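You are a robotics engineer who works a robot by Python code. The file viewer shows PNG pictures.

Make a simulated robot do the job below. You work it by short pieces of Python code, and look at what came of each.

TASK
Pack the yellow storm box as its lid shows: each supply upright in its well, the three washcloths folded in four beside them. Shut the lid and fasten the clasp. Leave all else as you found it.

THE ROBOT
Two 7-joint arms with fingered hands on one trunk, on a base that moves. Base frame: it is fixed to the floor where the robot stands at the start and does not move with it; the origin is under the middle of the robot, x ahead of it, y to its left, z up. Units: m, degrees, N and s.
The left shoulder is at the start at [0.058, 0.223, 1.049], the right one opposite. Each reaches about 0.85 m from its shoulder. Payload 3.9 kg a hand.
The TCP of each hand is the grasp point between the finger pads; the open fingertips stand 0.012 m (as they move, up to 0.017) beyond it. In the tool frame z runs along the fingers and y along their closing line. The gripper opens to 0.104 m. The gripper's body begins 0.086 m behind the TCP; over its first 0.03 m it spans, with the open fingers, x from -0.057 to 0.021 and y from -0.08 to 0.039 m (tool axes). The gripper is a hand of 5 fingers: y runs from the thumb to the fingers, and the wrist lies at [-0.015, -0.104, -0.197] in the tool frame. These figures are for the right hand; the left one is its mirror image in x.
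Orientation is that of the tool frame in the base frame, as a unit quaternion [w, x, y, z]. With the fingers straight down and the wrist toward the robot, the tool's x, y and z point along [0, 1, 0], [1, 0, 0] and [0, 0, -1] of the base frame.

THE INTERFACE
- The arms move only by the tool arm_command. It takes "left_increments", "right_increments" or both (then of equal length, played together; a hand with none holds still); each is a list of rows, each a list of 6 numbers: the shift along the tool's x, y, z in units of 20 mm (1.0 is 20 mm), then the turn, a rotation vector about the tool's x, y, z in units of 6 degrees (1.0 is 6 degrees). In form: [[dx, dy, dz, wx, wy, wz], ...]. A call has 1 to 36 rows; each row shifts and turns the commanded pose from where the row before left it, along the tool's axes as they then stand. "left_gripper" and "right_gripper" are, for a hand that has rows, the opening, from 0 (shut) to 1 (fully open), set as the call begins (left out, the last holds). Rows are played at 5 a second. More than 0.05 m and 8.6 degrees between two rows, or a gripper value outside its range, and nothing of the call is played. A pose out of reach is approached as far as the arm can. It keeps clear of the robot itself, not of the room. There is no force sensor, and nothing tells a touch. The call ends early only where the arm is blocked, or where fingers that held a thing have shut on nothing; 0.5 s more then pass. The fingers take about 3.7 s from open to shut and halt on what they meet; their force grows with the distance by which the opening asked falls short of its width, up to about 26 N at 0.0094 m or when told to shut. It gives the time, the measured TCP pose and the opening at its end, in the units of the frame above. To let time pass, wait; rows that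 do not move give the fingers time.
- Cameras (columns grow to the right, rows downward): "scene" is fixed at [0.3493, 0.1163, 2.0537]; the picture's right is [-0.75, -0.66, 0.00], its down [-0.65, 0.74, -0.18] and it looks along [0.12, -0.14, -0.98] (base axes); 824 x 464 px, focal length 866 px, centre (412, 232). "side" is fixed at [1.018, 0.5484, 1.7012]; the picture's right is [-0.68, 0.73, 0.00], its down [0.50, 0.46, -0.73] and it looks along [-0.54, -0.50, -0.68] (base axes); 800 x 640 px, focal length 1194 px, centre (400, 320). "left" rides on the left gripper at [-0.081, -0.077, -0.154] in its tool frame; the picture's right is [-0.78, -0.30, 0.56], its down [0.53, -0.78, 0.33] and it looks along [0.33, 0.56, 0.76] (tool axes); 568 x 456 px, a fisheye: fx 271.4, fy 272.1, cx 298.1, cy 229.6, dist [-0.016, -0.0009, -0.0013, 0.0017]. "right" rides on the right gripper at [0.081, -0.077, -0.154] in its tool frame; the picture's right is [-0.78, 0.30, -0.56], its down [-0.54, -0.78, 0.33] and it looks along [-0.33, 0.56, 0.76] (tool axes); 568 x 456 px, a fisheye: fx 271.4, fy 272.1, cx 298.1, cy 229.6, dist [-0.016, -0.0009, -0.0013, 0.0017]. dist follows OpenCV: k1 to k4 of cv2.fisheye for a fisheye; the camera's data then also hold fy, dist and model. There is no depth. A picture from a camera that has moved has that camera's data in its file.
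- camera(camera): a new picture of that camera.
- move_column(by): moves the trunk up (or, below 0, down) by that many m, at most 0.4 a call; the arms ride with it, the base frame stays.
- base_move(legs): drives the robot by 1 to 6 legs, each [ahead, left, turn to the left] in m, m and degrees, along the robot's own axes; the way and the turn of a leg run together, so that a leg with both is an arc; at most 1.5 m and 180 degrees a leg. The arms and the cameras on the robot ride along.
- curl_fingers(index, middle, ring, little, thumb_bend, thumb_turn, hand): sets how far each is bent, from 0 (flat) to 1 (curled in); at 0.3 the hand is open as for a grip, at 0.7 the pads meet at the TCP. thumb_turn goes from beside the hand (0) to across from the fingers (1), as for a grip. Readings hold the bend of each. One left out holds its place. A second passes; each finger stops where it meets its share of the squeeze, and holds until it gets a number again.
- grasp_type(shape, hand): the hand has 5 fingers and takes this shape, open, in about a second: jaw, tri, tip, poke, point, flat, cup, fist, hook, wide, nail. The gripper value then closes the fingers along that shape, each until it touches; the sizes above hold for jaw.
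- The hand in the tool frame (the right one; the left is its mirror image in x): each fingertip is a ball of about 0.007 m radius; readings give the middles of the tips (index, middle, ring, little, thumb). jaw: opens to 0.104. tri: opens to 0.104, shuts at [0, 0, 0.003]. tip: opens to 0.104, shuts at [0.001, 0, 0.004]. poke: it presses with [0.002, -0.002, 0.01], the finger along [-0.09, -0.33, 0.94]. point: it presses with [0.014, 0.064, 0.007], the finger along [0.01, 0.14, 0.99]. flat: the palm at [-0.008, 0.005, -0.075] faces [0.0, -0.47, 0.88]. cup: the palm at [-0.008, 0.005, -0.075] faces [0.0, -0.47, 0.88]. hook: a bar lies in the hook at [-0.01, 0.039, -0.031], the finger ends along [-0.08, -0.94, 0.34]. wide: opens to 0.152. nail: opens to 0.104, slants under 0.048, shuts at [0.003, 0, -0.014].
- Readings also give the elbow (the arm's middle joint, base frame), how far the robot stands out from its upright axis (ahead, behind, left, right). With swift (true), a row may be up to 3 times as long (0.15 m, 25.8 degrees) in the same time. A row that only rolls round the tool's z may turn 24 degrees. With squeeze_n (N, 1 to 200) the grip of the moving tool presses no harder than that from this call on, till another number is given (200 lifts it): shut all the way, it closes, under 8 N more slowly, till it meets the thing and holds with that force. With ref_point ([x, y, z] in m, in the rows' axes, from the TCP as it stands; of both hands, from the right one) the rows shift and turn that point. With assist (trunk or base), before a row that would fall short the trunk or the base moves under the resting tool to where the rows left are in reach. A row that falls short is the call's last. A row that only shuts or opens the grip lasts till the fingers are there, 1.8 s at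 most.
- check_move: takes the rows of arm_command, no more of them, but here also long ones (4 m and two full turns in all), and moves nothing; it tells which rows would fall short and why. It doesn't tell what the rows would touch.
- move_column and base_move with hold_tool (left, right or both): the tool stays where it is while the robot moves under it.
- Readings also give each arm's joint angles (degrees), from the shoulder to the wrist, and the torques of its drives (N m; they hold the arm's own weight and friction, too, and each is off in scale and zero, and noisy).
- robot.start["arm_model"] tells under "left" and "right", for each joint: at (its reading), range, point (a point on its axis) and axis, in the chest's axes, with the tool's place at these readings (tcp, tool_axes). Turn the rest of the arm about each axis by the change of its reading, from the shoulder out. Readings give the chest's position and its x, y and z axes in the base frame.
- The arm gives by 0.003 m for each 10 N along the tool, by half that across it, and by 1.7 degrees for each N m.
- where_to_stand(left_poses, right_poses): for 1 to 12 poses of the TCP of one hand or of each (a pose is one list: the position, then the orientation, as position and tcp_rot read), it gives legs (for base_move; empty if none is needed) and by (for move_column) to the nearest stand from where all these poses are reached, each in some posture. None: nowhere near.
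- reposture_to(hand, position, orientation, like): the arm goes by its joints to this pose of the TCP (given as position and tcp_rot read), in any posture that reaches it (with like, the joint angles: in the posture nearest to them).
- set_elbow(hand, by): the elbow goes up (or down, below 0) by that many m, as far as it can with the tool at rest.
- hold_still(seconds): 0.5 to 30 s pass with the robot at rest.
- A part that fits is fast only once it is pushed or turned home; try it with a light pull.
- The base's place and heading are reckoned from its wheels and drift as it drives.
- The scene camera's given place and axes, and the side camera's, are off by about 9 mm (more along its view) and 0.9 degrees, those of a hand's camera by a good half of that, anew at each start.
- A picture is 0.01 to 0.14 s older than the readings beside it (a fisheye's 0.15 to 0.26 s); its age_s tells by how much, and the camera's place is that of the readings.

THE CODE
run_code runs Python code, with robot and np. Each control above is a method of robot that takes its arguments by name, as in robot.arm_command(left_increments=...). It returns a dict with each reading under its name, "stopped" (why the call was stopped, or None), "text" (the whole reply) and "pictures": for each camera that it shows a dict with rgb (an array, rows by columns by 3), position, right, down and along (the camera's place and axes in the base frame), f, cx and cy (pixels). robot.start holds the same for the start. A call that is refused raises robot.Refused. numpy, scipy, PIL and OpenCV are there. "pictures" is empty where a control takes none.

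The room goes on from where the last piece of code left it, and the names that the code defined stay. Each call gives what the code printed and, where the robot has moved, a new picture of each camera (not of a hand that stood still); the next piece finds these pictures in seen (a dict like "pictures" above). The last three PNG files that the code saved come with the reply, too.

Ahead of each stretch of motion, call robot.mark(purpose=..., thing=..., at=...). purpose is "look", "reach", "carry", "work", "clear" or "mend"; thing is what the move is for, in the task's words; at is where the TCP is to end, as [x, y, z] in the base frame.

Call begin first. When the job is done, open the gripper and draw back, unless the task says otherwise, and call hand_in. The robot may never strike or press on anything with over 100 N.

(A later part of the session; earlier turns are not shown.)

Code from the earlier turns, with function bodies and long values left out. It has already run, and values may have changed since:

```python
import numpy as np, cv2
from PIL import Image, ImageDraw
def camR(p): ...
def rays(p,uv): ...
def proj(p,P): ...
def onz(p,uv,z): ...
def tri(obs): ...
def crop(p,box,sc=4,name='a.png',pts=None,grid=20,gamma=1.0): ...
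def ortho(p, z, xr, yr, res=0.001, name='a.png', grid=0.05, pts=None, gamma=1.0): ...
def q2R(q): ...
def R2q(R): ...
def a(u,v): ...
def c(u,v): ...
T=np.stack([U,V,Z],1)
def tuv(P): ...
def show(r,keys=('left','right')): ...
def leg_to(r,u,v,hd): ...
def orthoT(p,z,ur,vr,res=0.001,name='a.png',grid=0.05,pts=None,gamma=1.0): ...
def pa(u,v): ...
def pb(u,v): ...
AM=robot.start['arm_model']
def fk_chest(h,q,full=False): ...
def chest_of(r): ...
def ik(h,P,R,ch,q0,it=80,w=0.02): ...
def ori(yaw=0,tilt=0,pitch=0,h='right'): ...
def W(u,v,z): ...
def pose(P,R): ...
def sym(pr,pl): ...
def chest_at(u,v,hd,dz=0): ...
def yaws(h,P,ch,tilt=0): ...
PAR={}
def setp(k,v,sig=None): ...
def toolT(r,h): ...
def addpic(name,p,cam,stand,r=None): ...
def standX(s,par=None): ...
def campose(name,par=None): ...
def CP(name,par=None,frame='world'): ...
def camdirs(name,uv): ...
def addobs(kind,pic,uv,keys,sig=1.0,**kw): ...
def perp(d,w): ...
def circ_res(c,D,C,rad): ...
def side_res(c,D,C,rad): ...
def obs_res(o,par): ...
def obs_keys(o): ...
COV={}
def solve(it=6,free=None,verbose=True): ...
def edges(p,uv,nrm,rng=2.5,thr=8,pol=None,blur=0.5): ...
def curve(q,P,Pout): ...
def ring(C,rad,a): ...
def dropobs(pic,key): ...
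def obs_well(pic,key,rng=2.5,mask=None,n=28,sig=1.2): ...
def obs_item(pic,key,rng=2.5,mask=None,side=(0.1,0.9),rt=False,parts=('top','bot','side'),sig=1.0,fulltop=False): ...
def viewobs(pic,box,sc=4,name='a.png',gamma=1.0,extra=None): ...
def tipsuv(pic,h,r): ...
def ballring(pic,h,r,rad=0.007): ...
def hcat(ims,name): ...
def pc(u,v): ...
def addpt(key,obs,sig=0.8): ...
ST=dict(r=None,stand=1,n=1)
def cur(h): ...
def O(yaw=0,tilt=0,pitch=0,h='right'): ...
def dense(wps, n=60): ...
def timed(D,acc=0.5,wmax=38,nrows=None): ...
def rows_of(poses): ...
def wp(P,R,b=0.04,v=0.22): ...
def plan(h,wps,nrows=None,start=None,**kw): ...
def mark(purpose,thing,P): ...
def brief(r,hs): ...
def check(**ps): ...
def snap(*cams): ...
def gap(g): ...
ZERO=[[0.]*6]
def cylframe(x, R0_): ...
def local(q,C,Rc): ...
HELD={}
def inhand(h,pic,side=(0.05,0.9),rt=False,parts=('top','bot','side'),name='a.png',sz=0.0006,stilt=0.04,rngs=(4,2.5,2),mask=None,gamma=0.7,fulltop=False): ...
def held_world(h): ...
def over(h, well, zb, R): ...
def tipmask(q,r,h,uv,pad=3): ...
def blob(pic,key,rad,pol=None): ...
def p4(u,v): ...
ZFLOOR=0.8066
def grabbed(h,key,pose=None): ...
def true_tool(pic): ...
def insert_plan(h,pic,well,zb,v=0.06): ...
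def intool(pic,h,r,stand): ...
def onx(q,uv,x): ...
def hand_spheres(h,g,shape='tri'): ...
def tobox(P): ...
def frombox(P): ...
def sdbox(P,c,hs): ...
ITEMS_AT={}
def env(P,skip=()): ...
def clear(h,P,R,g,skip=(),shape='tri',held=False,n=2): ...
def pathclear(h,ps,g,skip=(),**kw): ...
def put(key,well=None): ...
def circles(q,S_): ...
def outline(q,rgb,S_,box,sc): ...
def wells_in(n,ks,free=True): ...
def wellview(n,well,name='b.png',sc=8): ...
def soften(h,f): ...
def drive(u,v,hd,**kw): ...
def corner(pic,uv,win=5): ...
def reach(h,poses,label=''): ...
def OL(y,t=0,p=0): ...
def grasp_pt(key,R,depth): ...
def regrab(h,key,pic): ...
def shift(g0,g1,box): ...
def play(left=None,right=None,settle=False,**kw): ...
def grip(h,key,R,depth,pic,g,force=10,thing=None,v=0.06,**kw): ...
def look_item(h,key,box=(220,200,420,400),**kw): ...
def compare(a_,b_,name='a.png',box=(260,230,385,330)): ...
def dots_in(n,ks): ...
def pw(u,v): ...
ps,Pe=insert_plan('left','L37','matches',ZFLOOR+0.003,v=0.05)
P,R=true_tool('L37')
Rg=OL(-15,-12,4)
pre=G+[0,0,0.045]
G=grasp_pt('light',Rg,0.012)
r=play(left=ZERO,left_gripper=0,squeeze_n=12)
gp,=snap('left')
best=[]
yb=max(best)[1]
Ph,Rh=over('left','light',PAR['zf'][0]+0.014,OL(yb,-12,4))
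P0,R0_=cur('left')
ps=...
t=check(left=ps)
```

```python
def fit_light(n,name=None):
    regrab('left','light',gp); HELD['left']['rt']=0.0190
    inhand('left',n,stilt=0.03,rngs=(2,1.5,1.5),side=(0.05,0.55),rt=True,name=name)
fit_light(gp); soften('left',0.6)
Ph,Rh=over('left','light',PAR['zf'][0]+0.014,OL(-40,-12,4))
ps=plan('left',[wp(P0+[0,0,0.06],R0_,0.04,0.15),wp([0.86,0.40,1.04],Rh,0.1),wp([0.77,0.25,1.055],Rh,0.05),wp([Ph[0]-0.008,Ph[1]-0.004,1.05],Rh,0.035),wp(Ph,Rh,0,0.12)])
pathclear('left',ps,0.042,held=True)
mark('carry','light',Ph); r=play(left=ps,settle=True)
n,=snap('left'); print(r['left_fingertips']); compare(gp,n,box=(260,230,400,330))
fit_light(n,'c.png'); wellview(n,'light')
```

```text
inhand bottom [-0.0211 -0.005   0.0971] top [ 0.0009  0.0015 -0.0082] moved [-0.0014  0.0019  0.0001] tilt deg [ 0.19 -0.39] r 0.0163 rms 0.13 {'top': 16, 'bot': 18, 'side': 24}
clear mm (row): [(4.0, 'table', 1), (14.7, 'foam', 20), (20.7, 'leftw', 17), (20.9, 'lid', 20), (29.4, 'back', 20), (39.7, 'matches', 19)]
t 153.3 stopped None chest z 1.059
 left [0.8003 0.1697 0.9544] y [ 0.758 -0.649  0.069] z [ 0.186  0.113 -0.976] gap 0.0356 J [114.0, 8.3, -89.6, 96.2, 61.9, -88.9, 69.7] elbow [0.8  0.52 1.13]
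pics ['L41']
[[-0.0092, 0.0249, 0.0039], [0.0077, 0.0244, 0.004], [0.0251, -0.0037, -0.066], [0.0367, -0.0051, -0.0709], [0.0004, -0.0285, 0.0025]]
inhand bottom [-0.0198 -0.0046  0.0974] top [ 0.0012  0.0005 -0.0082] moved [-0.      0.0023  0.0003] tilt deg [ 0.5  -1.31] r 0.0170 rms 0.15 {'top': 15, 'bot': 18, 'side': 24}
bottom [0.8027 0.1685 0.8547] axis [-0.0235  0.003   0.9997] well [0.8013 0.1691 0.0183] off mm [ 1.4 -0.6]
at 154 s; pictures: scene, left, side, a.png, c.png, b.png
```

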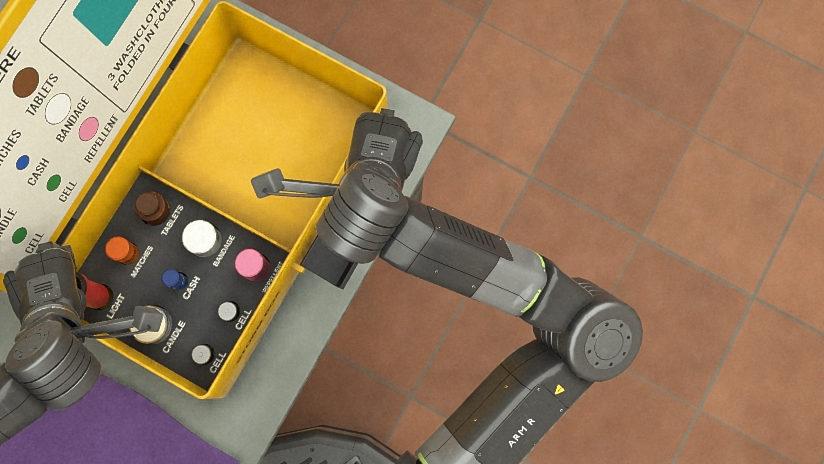

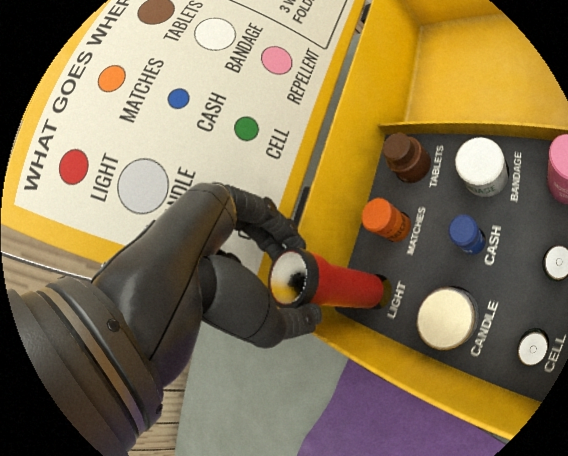

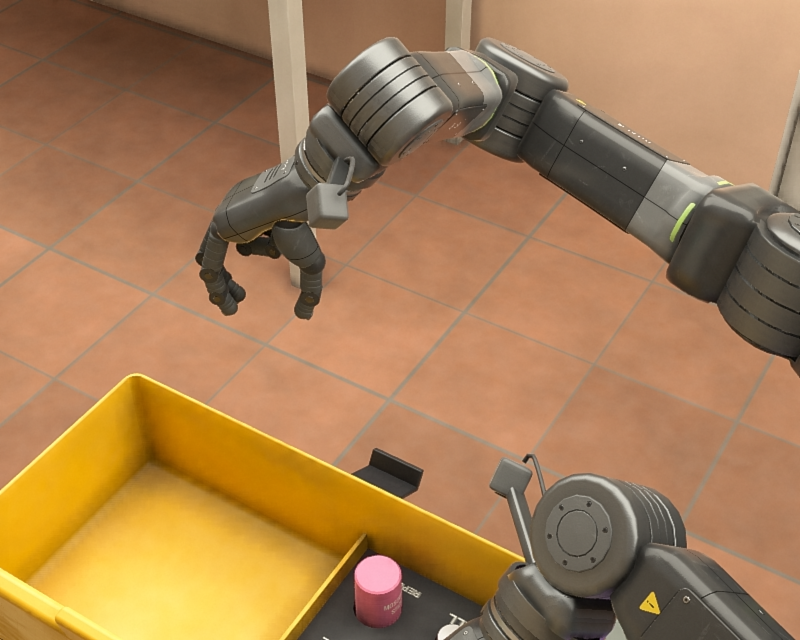

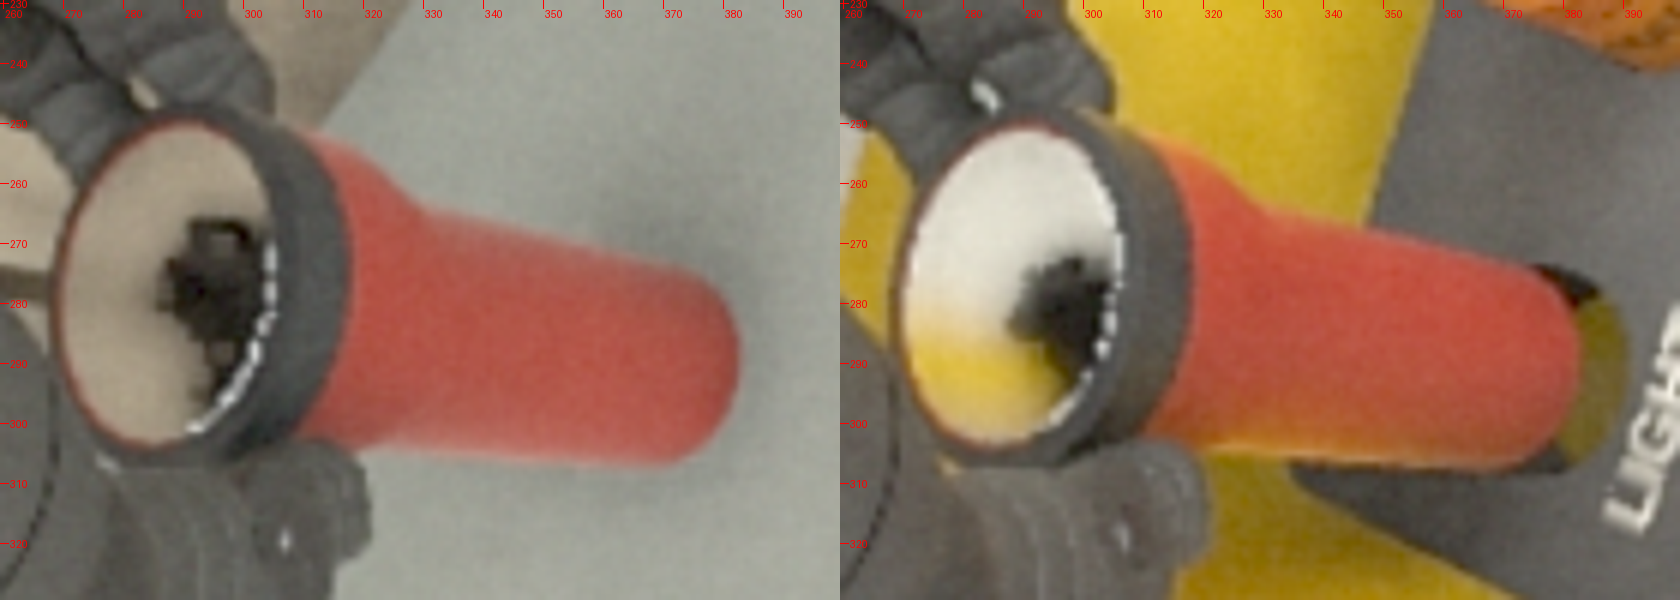

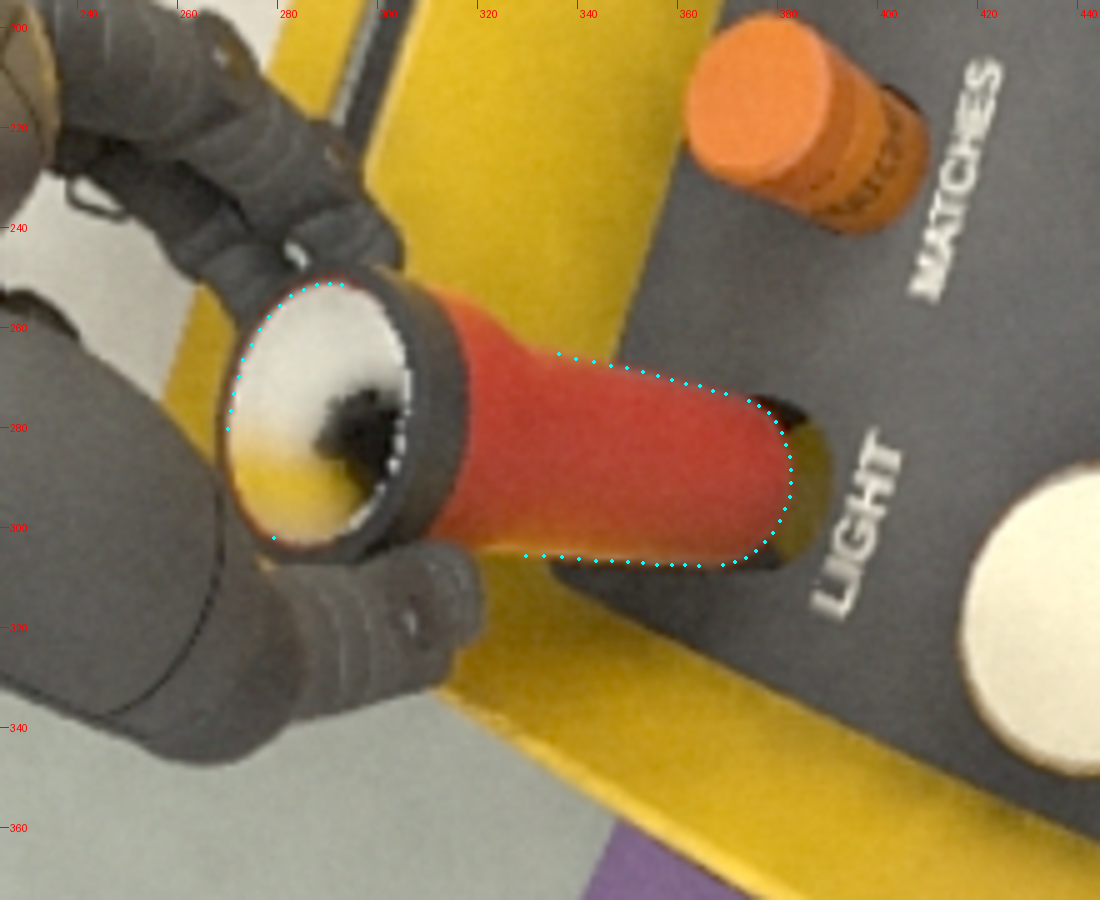

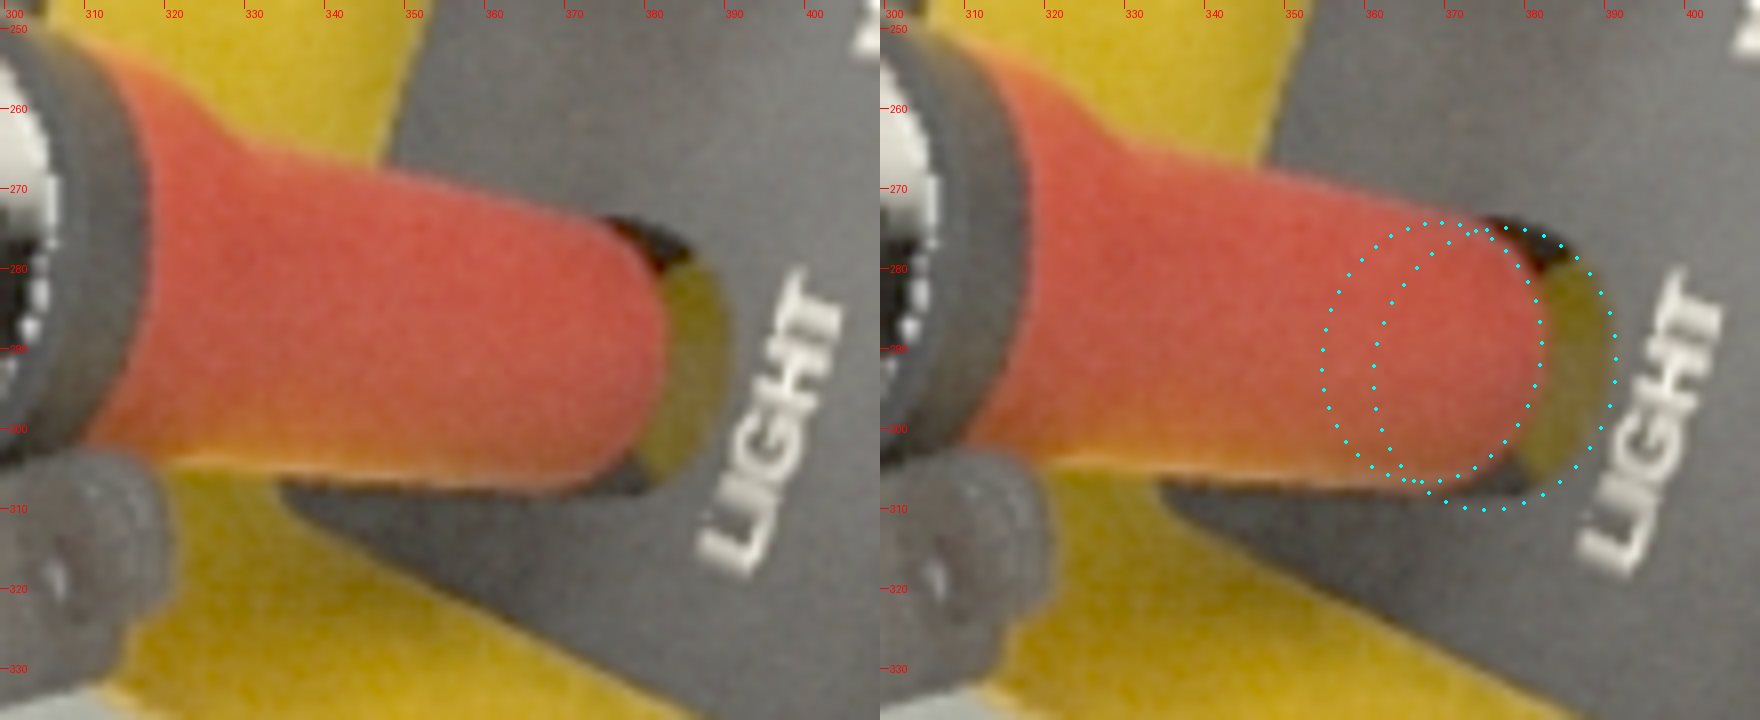

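```python
dots_in('L41',('dgM','dpink','dblue','orange','red'))
for rep in range(2):
    obs_well('L41','w_light',rng=2.5,n=60,sig=0.5,mask=lambda uv,P:(uv[:,0]>385.5)|((uv[:,0]>378)&((uv[:,1]>308)|(uv[:,1]<276)))); solve(2,verbose=rep==1)
print(PAR['pic_L41'])
fit_light(gp); wellview('L41','light')
ps,Pe=insert_plan('left','L41','light',ZFLOOR+0.011,v=0.05); pathclear('left',ps,0.047)
P,R=true_tool('L41')
if np.linalg.norm((P+R@HELD['left']['C'])[:2]-PAR['w_light'][:2])<0.004:
    mark('carry','light',Pe); r=play(left=ps)
    n,=snap('left'); compare('L41',n,box=(260,230,400,330))
```

```text
dgM [ 0.6 -0.9 -1.3] dpink [ 0.4 -0.6 -0.8] dblue [ 0.7 -1.1 -1.1] orange [ 0.9 -0.5 -0.9] red [ 1.  -0.6 -1.6] 
rms px 0.2953221949108477 n 2968.420088454936
[-0.0003  0.0005  0.0002  0.0003  0.0002  0.0007]
inhand bottom [-0.0211 -0.0051  0.0971] top [ 0.001   0.0016 -0.0081] moved [-0.0013  0.0019  0.0001] tilt deg [ 0.16 -0.33] r 0.0163 rms 0.13 {'top': 16, 'bot': 18, 'side': 24}
bottom [0.8011 0.1686 0.8547] axis [-0.0055  0.0008  1.    ] well [0.8014 0.1691 0.0183] off mm [-0.3 -0.5]
bottom now [0.8011 0.1686 0.8547] well [0.8014 0.1691 0.0183] turn deg 0.32 TCP end [0.801  0.1703 0.9171]
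clear mm (row): [(4.8, 'leftw', 5), (6.2, 'back', 5), (11.6, 'lid', 5), (39.3, 'matches', 5)]
t 155.9 stopped None chest z 1.058
 left [0.8019 0.1703 0.9175] y [ 0.758 -0.65   0.063] z [ 0.178  0.113 -0.978] gap 0.0358 J [111.1, 8.7, -92.3, 97.6, 58.9, -86.8, 72.2] elbow [0.81 0.52 1.11]
pics ['L42']
at 156 s; pictures: scene, left, side, b.png, a.png
```

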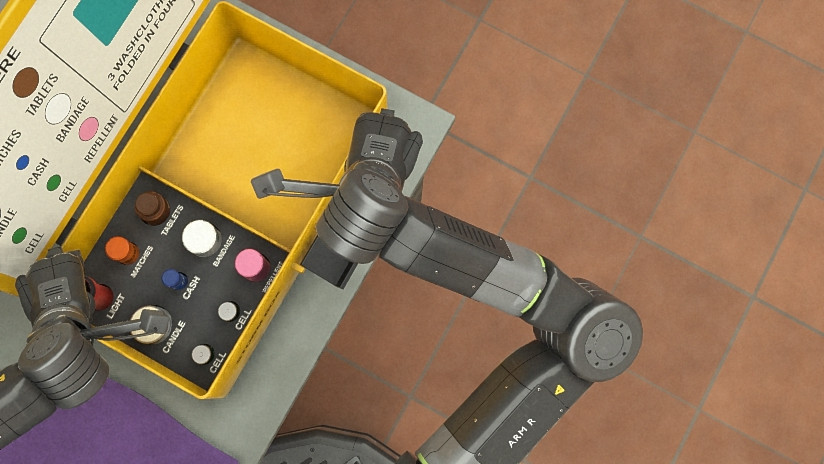

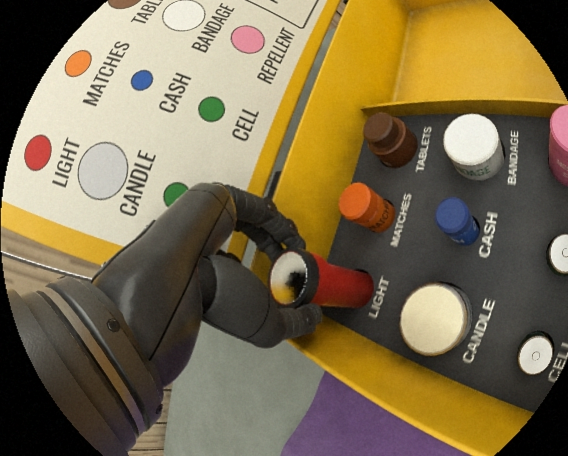

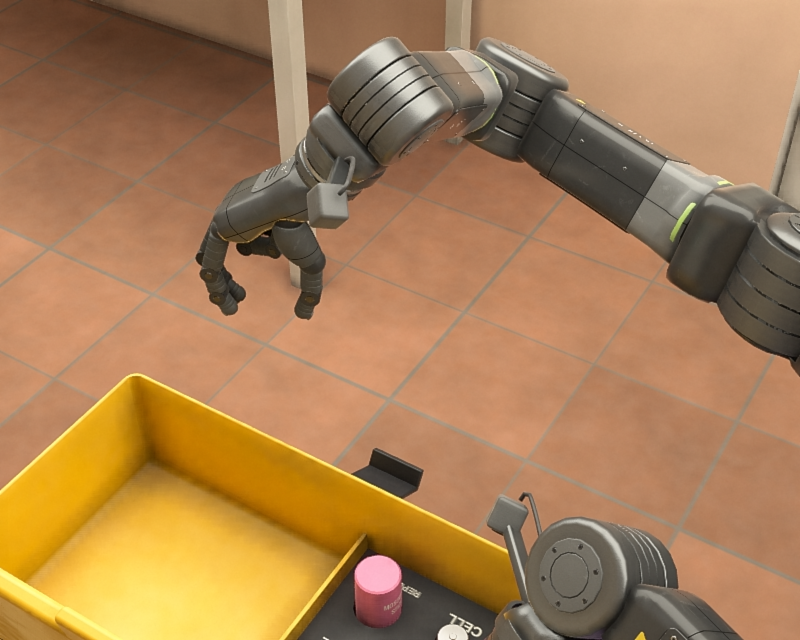

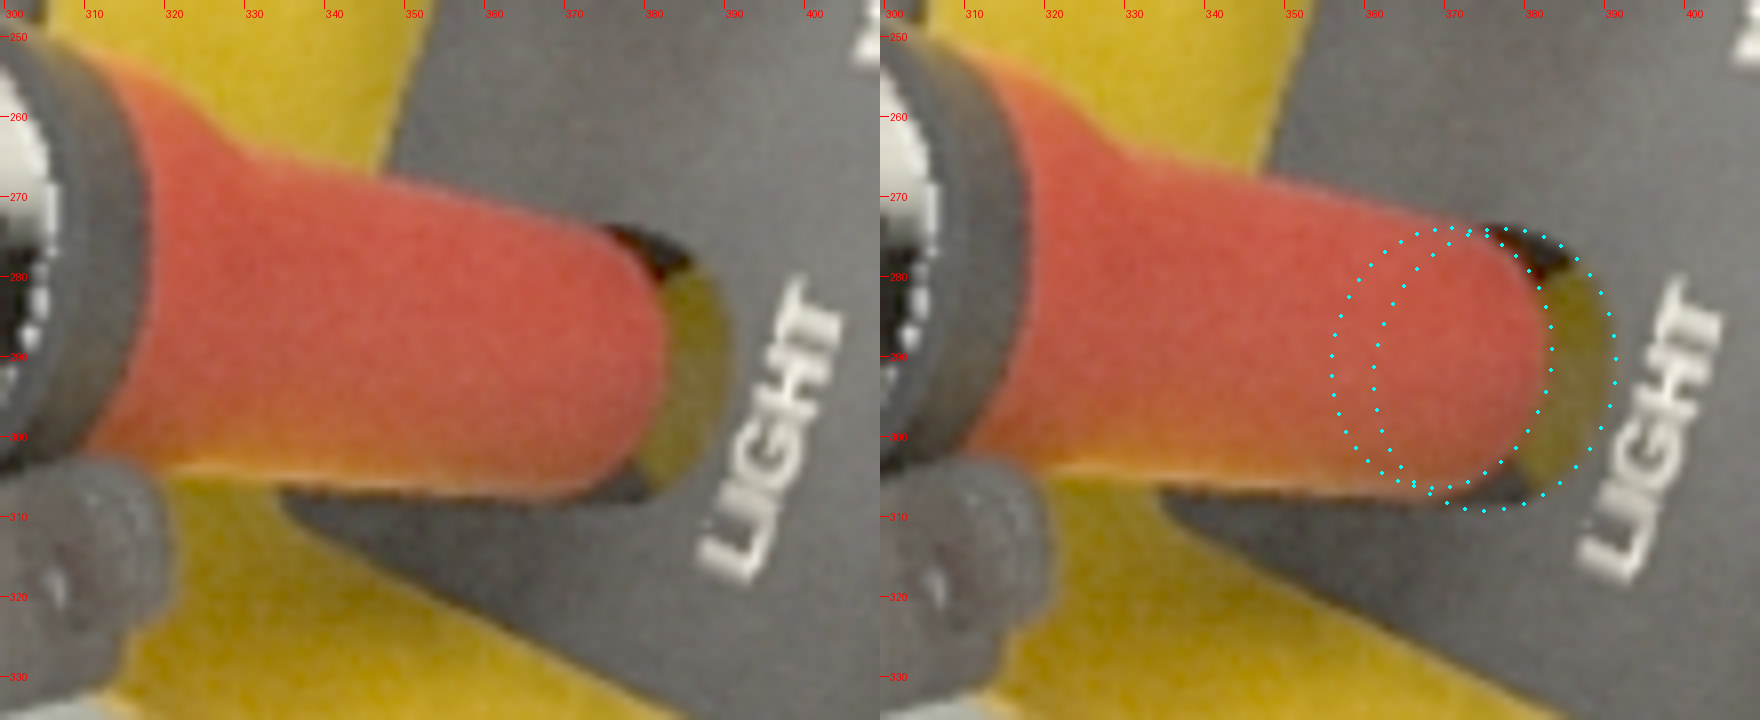

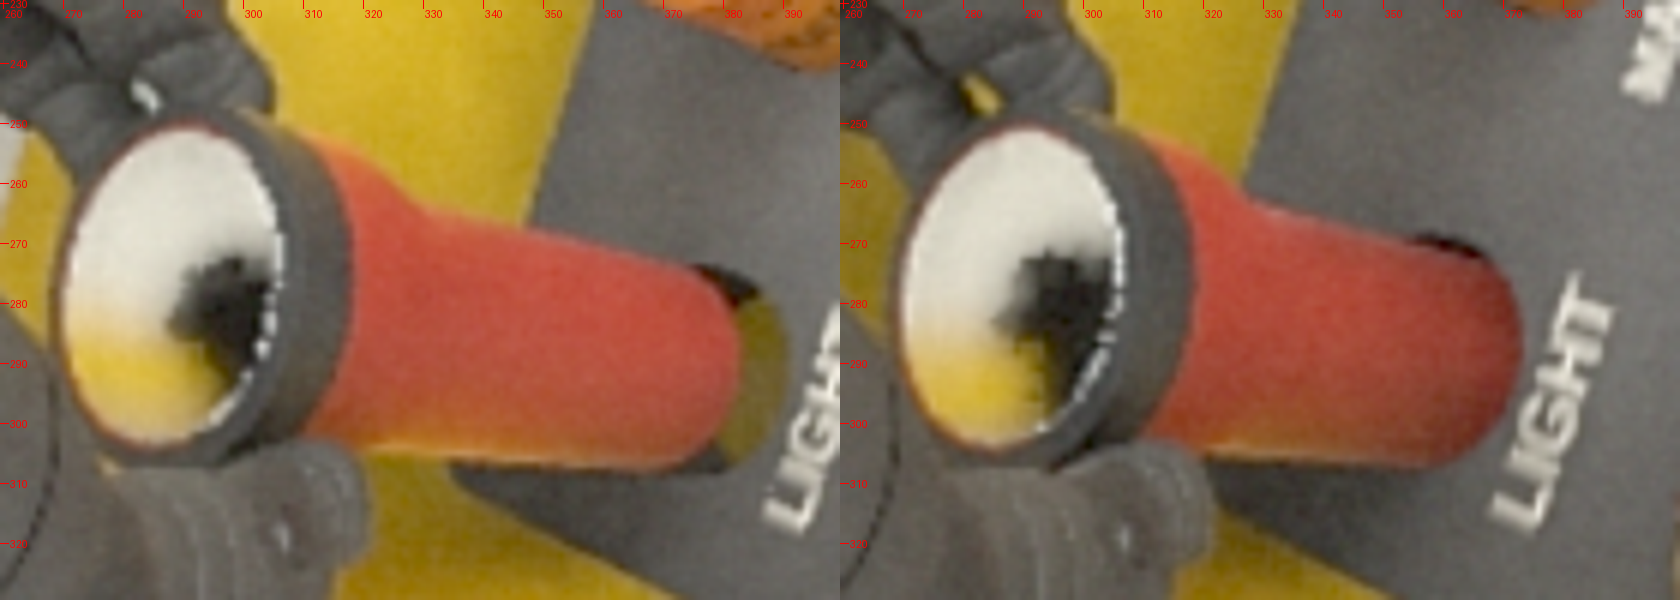

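```python
put('light','light'); P0,R0_=cur('left'); Pe=np.array([0.76,0.27,1.02]); mark('clear','light',Pe)
ps=plan('left',[wp(P0+[-0.003,-0.001,0.05],R0_,0.025,0.15),wp(Pe,OL(-25),0,0.2)]); pathclear('left',ps,0.047)
r=play(left=ZERO,left_gripper=gap(0.047),quiet=True)
r=play(left=ps)
def seq_ok(h,poses,ch,q0=None):
    q=np.array(q0 if q0 is not None else AM[h]['at'],float); out=[]; lim=np.array(AM[h]['range'])
    prev=None
    for P,R in poses:
        Pw=T@np.array(P,float); Rw=T@R
        q,e=ik(h,Pw,Rw,ch,q,it=60); m=np.minimum(q-lim[:,0],lim[:,1]-q)
        out.append(('%d%s'%(m.min(),'' if e<1e-3 else '!%d'%(e*1000)))+'(e%d,w%d)'%(q[3],abs(q[5])))
    return ' '.join(out)
for st in [(0.08,0.42,0),(0.12,0.42,0),(0.10,0.56,0),(0.14,0.56,0)]:
    ch=chest_at(*st); print(st)
    for nm,vr,vl in (('purple',0.297,0.535),('teal',0.632,0.87)):
        for h,v in (('right',vr),('left',vl)):
            print('  ',nm,h,seq_ok(h,[((0.80,v,0.812),O(0,0,0,h)),((0.67,v,0.93),O(0,0,15,h)),((0.54,v,0.825),O(0,0,30,h)),((0.52,v,0.92),O(0,0,30,h))],ch))
    print('   2nd fold L',seq_ok('left',[((0.6,0.55,0.812),OL(-90)),((0.6,0.42,0.93),OL(-90)),((0.6,0.29,0.83),OL(-90,0,-15))],ch))
    print('   2nd fold R',seq_ok('right',[((0.6,0.55,0.812),O(90)),((0.6,0.42,0.93),O(90,0,15)),((0.6,0.29,0.83),O(90,0,30))],ch))
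    print('   box',seq_ok('right',[((0.7,-0.1,1.12),O(0)),((0.80,-0.14,0.98),O(0)),((0.67,-0.14,0.83),O(0,0,10))],ch))
```

```text
clear mm (row): [(2.6, 'light', 1), (5.6, 'leftw', 1), (7.9, 'back', 1), (11.9, 'lid', 1)]
t 159.0 stopped None chest z 1.058
 left [0.7602 0.2703 1.0209] y [ 0.905 -0.425  0.004] z [ 0.004  0.    -1.   ] gap 0.0468 J [119.7, 22.1, -78.4, 113.5, 77.1, -101.2, 89.1] elbow [0.81 0.6  1.16]
(0.08, 0.42, 0)
   purple right 38(e60,w62) 28(e110,w79) 3!8(e139,w89) 3!30(e141,w76)
   purple left 41(e59,w65) 30(e110,w84) 4(e139,w96) 3!28(e141,w110)
   teal right 3!61(e30,w51) 3(e58,w77) 3!2(e88,w103) 3!3(e94,w111)
   teal left 35(e37,w55) 48(e95,w52) 21(e122,w19) 15(e128,w18)
   2nd fold L 42(e88,w72) 37(e83,w77) 19(e60,w75)
   2nd fold R 3!78(e90,w10) 3(e87,w42) 3(e83,w53)
   box 3!43(e59,w74) 3!65(e48,w49) 3!17(e79,w26)
(0.12, 0.42, 0)
   purple right 38(e74,w66) 24(e119,w84) 3!27(e141,w99) 3!57(e141,w87)
   purple left 45(e73,w69) 25(e118,w89) 3!23(e141,w106) 3!53(e141,w112)
   teal right 3!42(e35,w59) 5(e68,w87) 3!10(e95,w108) 3!15(e101,w112)
   teal left 55(e57,w55) 40(e103,w51) 16(e127,w17) 10(e133,w14)
   2nd fold L 44(e99,w70) 39(e93,w75) 22(e72,w75)
   2nd fold R 3!61(e95,w14) 3(e97,w36) 3!3(e93,w48)
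   box 3!35(e66,w78) 3!54(e55,w53) 3!14(e86,w28)
(0.1, 0.56, 0)
   purple right 27(e69,w58) 27(e116,w68) 3!21(e141,w67) 3!52(e141,w89)
   purple left 23(e50,w68) 22(e101,w92) 3(e126,w112) 3(e132,w111)
   teal right 14(e38,w64) 26(e94,w88) 3(e118,w111) 3(e124,w111)
   teal left 55(e66,w59) 29(e114,w65) 3!5(e141,w49) 3!36(e141,w39)
   2nd fold L 47(e89,w67) 26(e72,w73) 3!31(e47,w62)
   2nd fold R 3!38(e96,w21) 3!58(e88,w54) 3!31(e66,w78)
   box 3!97(e57,w59) 3!114(e44,w36) 3!66(e68,w18)
(0.14, 0.56, 0)
   purple right 34(e81,w60) 19(e124,w70) 3!49(e141,w45) 3!78(e141,w53)
   purple left 29(e65,w74) 16(e109,w98) 3(e131,w112) 3(e137,w111)
   teal right 21(e57,w70) 20(e102,w94) 3(e123,w112) 3(e128,w111)
   teal left 53(e79,w61) 21(e122,w66) 3!30(e141,w39) 3!58(e141,w17)
   2nd fold L 44(e99,w65) 29(e83,w72) 3!20(e53,w64)
   2nd fold R 3!33(e105,w15) 3!69(e98,w48) 3!48(e74,w76)
   box 3!91(e64,w68) 3!104(e51,w43) 3!64(e74,w24)
at 159 s; pictures: scene, left, side
```

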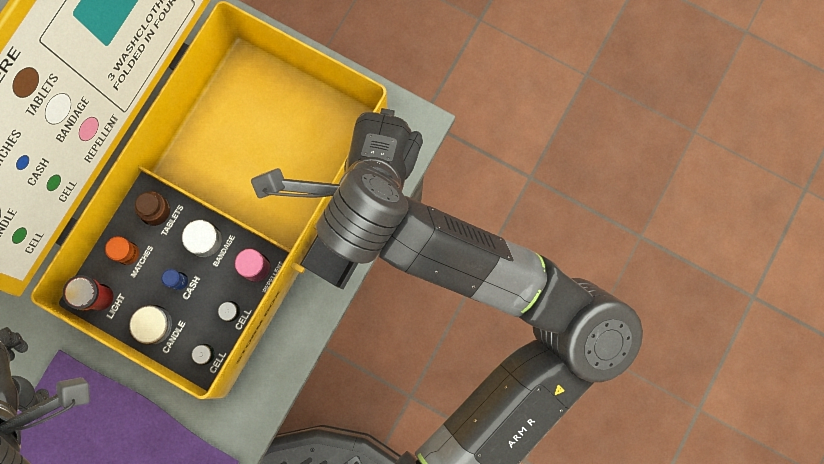

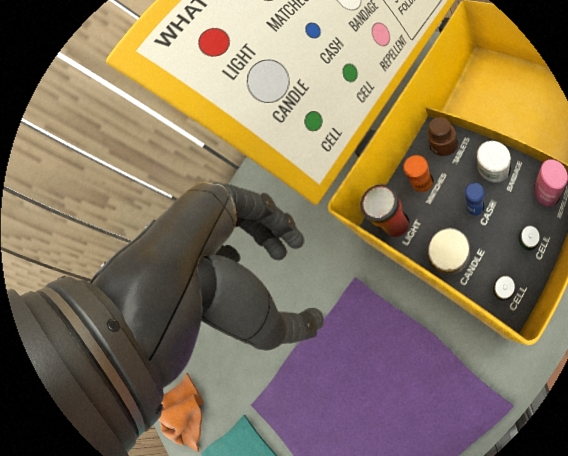

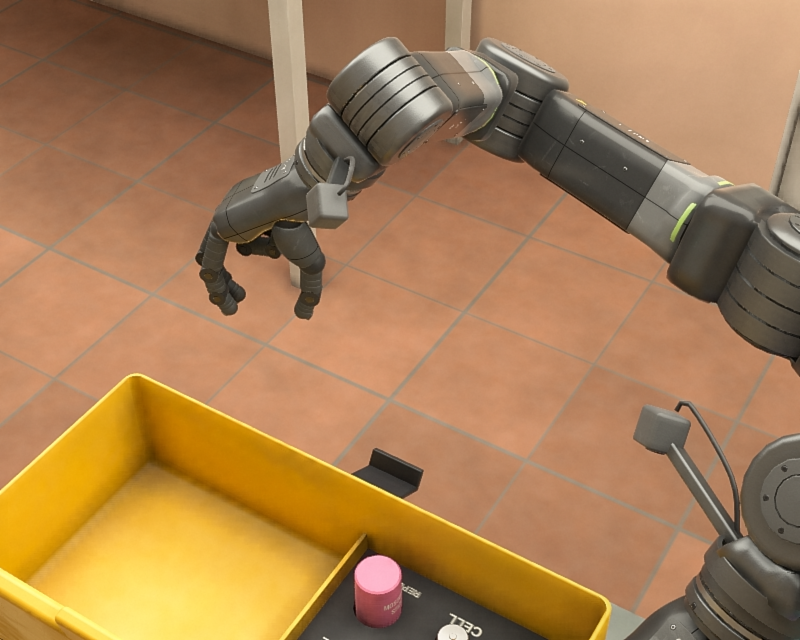

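```python
mark('reach','purple washcloth',[0.543,0.40,1.02])
r=drive(0.10,0.39,0)
r=robot.hold_still(seconds=0.5); ST['r']=r
names=snap('left','right','scene')
```

```text
leg [-0.235 -0.119 25.657]
base uv [0.0984 0.384 ] hd 0.1999999999999993
t 161.3 stopped None chest z 1.058
 left [0.5383 0.4031 1.0212] y [1.    0.012 0.003] z [ 0.003  0.003 -1.   ] gap 0.0468 J [119.7, 22.0, -78.4, 113.4, 77.1, -101.2, 89.0] elbow [0.44 0.72 1.16]
 right [ 0.5206 -0.0687  1.0303] y [ 0.701 -0.713 -0.012] z [ 0.012  0.029 -1.   ] gap 0.0468 J [119.8, 80.9, -76.6, 114.0, -110.0, 107.8, -111.6] elbow [ 0.22 -0.15  1.08]
pics ['L43', 'R43', 'sc43']
at 162 s; pictures: scene, right, left, side
```

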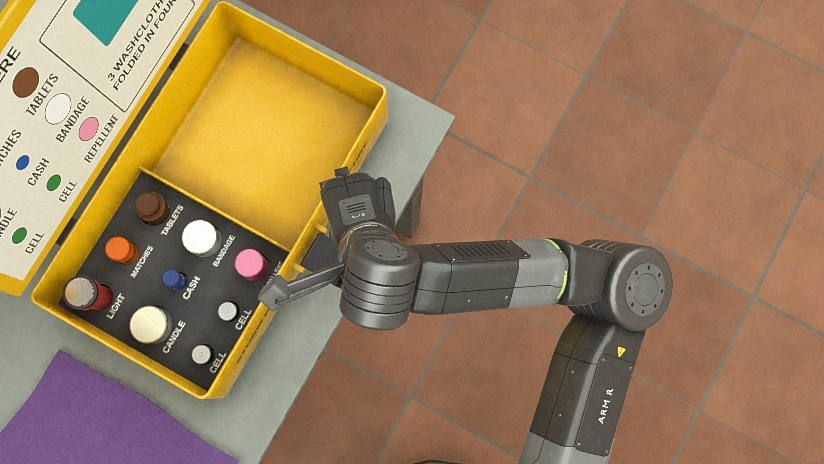

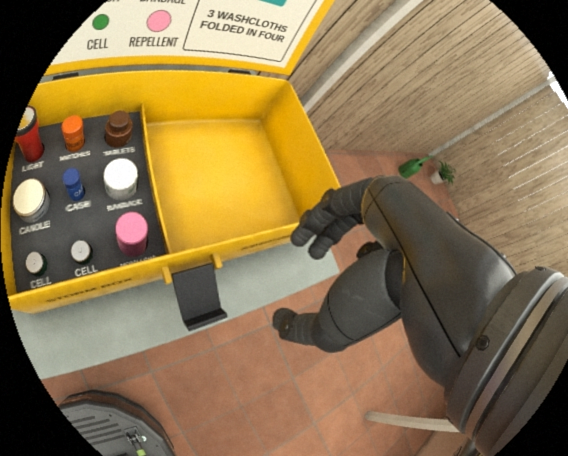

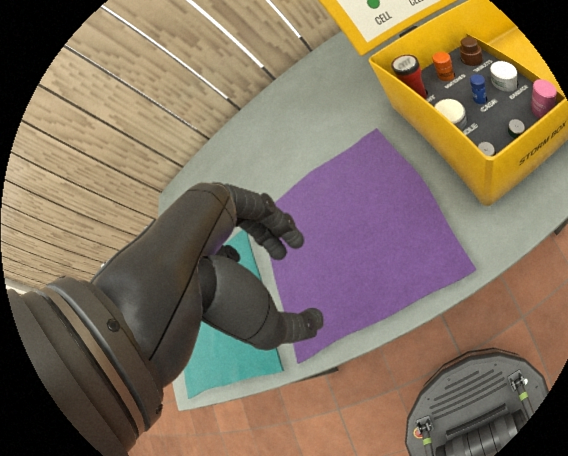

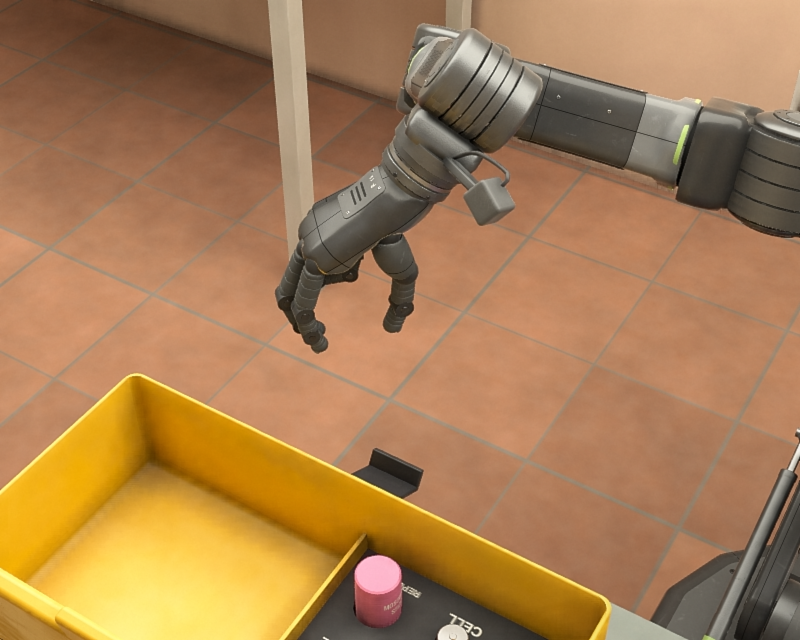

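```python
for pic,k,uv in (('L43','purFR',(377.5,128)),('L43','purNR',(476,269)),('L43','purNL',(297,363.5)),('L43','tealNR',(283,372)),('L43','tealNL',(187,399)),('L43','papBL',(366,43)),('R43','tabFR',(340,272))):
    print(pic,k,proj(CP(pic),PAR[k])[0],uv); addobs('pt',pic,uv,[k],1.2)
solve(3); dots_in('R43',('dgM','dpink')); solve(3)
print(PAR['stand_3'],COV['stand_3'],PAR['zt'])
for k in ('purFR','purNR','purNL','purFL','tealNR','tealNL','tealFR'): print(k,PAR[k],COV[k])
def top(pic,ur,vr,z=0.803,res=0.0006,name='a.png',pts=None,gamma=1.0,grid=0.05):
    ortho(CP(pic),z,ur,vr,res,name or 'tmp.png',grid,pts,gamma); return Image.open(name or 'tmp.png').copy()
hcat([top('L43',(0.46,0.90),(0.18,0.64),name=None),top('R1',(0.46,0.90),(0.18,0.64),name=None)],'a.png')
```

```text
L43 purFR [375.3718 126.8552] (377.5, 128)
L43 purNR [474.4745 264.7052] (476, 269)
L43 purNL [296.2629 360.4065] (297, 363.5)
L43 tealNR [282.0203 367.8292] (283, 372)
L43 tealNL [188.757  396.7587] (187, 399)
L43 papBL [365.5241  41.0027] (366, 43)
R43 tabFR [339.2307 269.1744] (340, 272)
rms px 0.2967317981011168 n 2981.6497141344225
dpink [ 2.5  0.2 -0.4] 
rms px 0.29752675560411423 n 2983.1319192513274
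[ 0.0024 -0.0012 -0.0032] [0.0012 0.001  0.0028] [0.8012]
purFR [0.8207 0.264  0.8056] [0.0011 0.0009 0.002 ]
purNR [0.5207 0.2651 0.8057] [0.001  0.001  0.0026]
purNL [0.5169 0.5684 0.8052] [0.0011 0.0012 0.0021]
purFL [0.8184 0.5647 0.807 ] [0.0012 0.001  0.0024]
tealNR [0.5129 0.6008 0.8045] [0.0012 0.0012 0.0022]
tealNL [0.5104 0.9004 0.8059] [0.0021 0.0041 0.0048]
tealFR [0.8154 0.5972 0.806 ] [0.0012 0.0011 0.0025]
at 162 s; pictures: tmp.png, a.png
```

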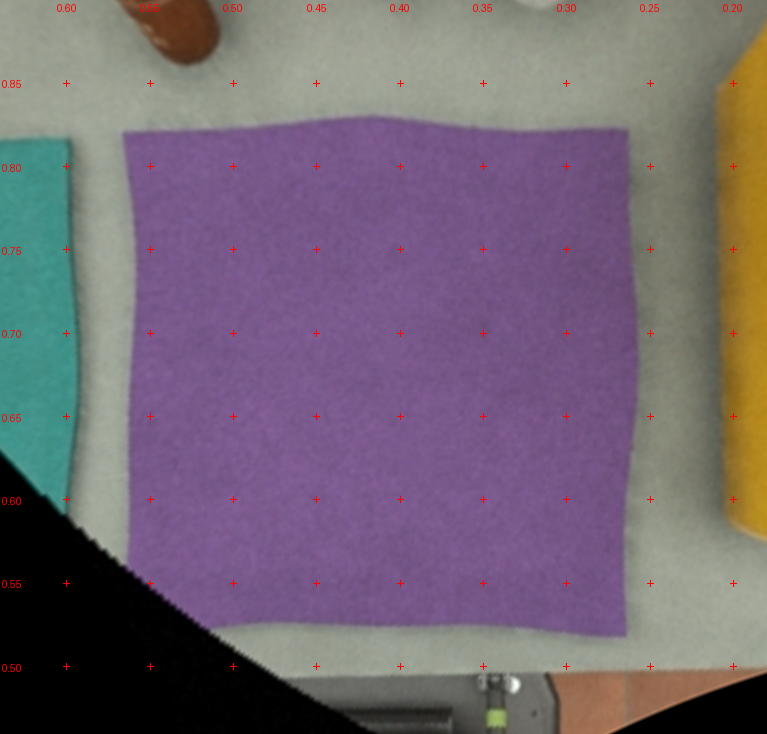

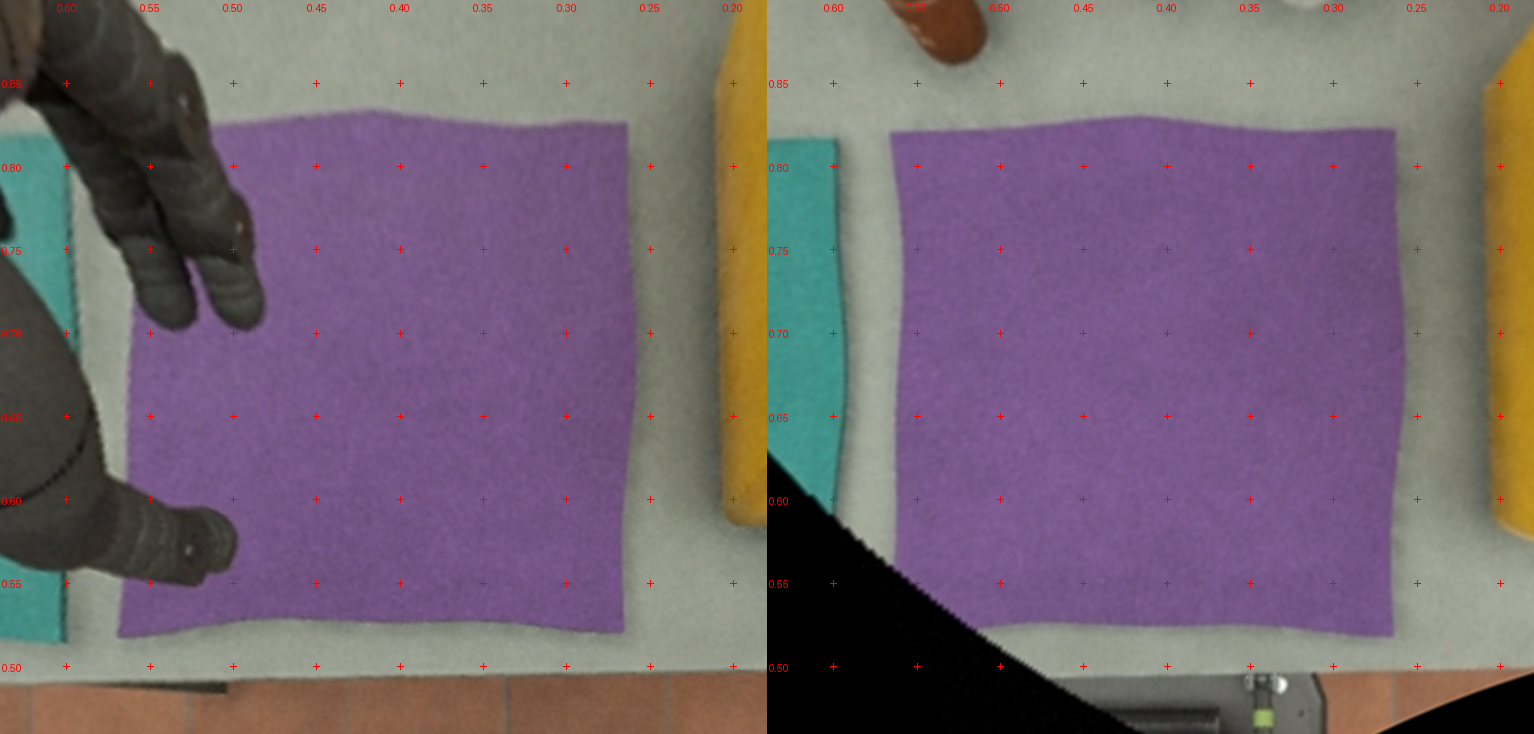

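```python
def top(pic,ur,vr,z=0.805,res=0.0006,pts=None,gamma=1.0,grid=0.05):
    ortho(CP(pic),z,ur,vr,res,'/tmp/t_.jpg',grid,pts,gamma); return Image.open('/tmp/t_.jpg').copy()
def both(lw,rw,**kw):
    n=max(len(plan('left',lw,**kw)),len(plan('right',rw,**kw)))-1
    return plan('left',lw,nrows=n,**kw),plan('right',rw,nrows=n,**kw)
ITEMS_AT['orange']=(0.935,0.79,0.8,0.875,0.11)
GL=np.array([0.782,0.536,0.8115]); GR=np.array([0.7835,0.293,0.8115])
pl,pr=both([wp([0.72,0.56,0.97],OL(0),0.08),wp(GL+[-0.005,0.003,0.08],OL(0),0.04),wp(GL+[0,0,0.03],OL(0),0,0.12)],
           [wp([0.70,0.27,1.0],O(-10),0.08),wp(GR+[-0.005,0,0.11],O(0),0.04),wp(GR+[0,0,0.03],O(0),0,0.12)])
pathclear('left',pl,0.047); pathclear('right',pr,0.047)
def handgap(pl,pr,gl=0.047,gr=0.047):
    m=[]
    for (Pl,Rl),(Pr,Rr_) in zip(pl,pr):
        A_=hand_spheres('left',gl); B_=hand_spheres('right',gr)
        m.append((np.linalg.norm((Pl+A_[:,:3]@Rl.T)[:,None]-(Pr+B_[:,:3]@Rr_.T)[None],axis=2)-A_[:,3][:,None]-B_[:,3][None]).min())
    print('hand gap mm',(np.array(m)*1000).round())
handgap(pl,pr); t=check(left=pl,right=pr)
if 'fall short' not in t:
    mark('reach','purple washcloth',GR+[0,0,0.03]); r=play(left=pl,right=pr,settle=True)
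    names=snap('left','right'); print(r['left_fingertips'],r['right_fingertips'])
```

```text
clear mm (row): [(29.5, 'table', 16), (133.3, 'orange', 16), (204.8, 'leftw', 1), (205.2, 'front', 1), (255.6, 'foam', 1)]
clear mm (row): [(24.8, 'leftw', 16), (29.5, 'table', 16), (45.2, 'light', 16), (48.9, 'back', 16), (58.9, 'lid', 14), (78.2, 'front', 7)]
hand gap mm [238. 231. 215. 193. 174. 156. 139. 122. 106.  89.  73.  58.  46.  38.  35.  33.  33.]
check: every row is in reach
left fingertips at the last pose, as now bent (base frame): [[0.695, 0.672, 0.837], [0.691, 0.69, 0.837], [0.651, 0.698, 0.896], [0.647, 0.709, 0.903], [0.632, 0.669, 0.838]]
right fingertips at the last pose, as now bent (base frame): [[0.739, 0.452, 0.837], [0.743, 0.435, 0.838], [0.709, 0.412, 0.896], [0.711, 0.4, 0.904], [0.681, 0.432, 0.839]]
t 166.0 stopped None chest z 1.057
 left [0.7819 0.536  0.8417] y [1.    0.002 0.003] z [ 0.003 -0.003 -1.   ] gap 0.0468 J [97.3, 29.7, -87.7, 76.2, 58.9, -65.7, 52.9] elbow [0.45 0.76 1.04]
 right [0.7844 0.2933 0.8415] y [ 1.    -0.005 -0.003] z [-0.003  0.    -1.   ] gap 0.0468 J [97.1, 22.2, -87.2, 72.2, -122.9, 68.2, -124.0] elbow [0.47 0.06 1.03]
pics ['L44', 'R44']
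[[-0.0083, 0.031, 0.0043], [0.0092, 0.0313, 0.0045], [0.0252, -0.0066, -0.0554], [0.0351, -0.0085, -0.0624], [-0.0001, -0.0305, 0.0031]] [[0.0095, 0.0296, 0.0033], [-0.0089, 0.0299, 0.0042], [-0.025, -0.0068, -0.055], [-0.0368, -0.0077, -0.0624], [0.0001, -0.0314, 0.0025]]
at 166 s; pictures: scene, right, left, side
```

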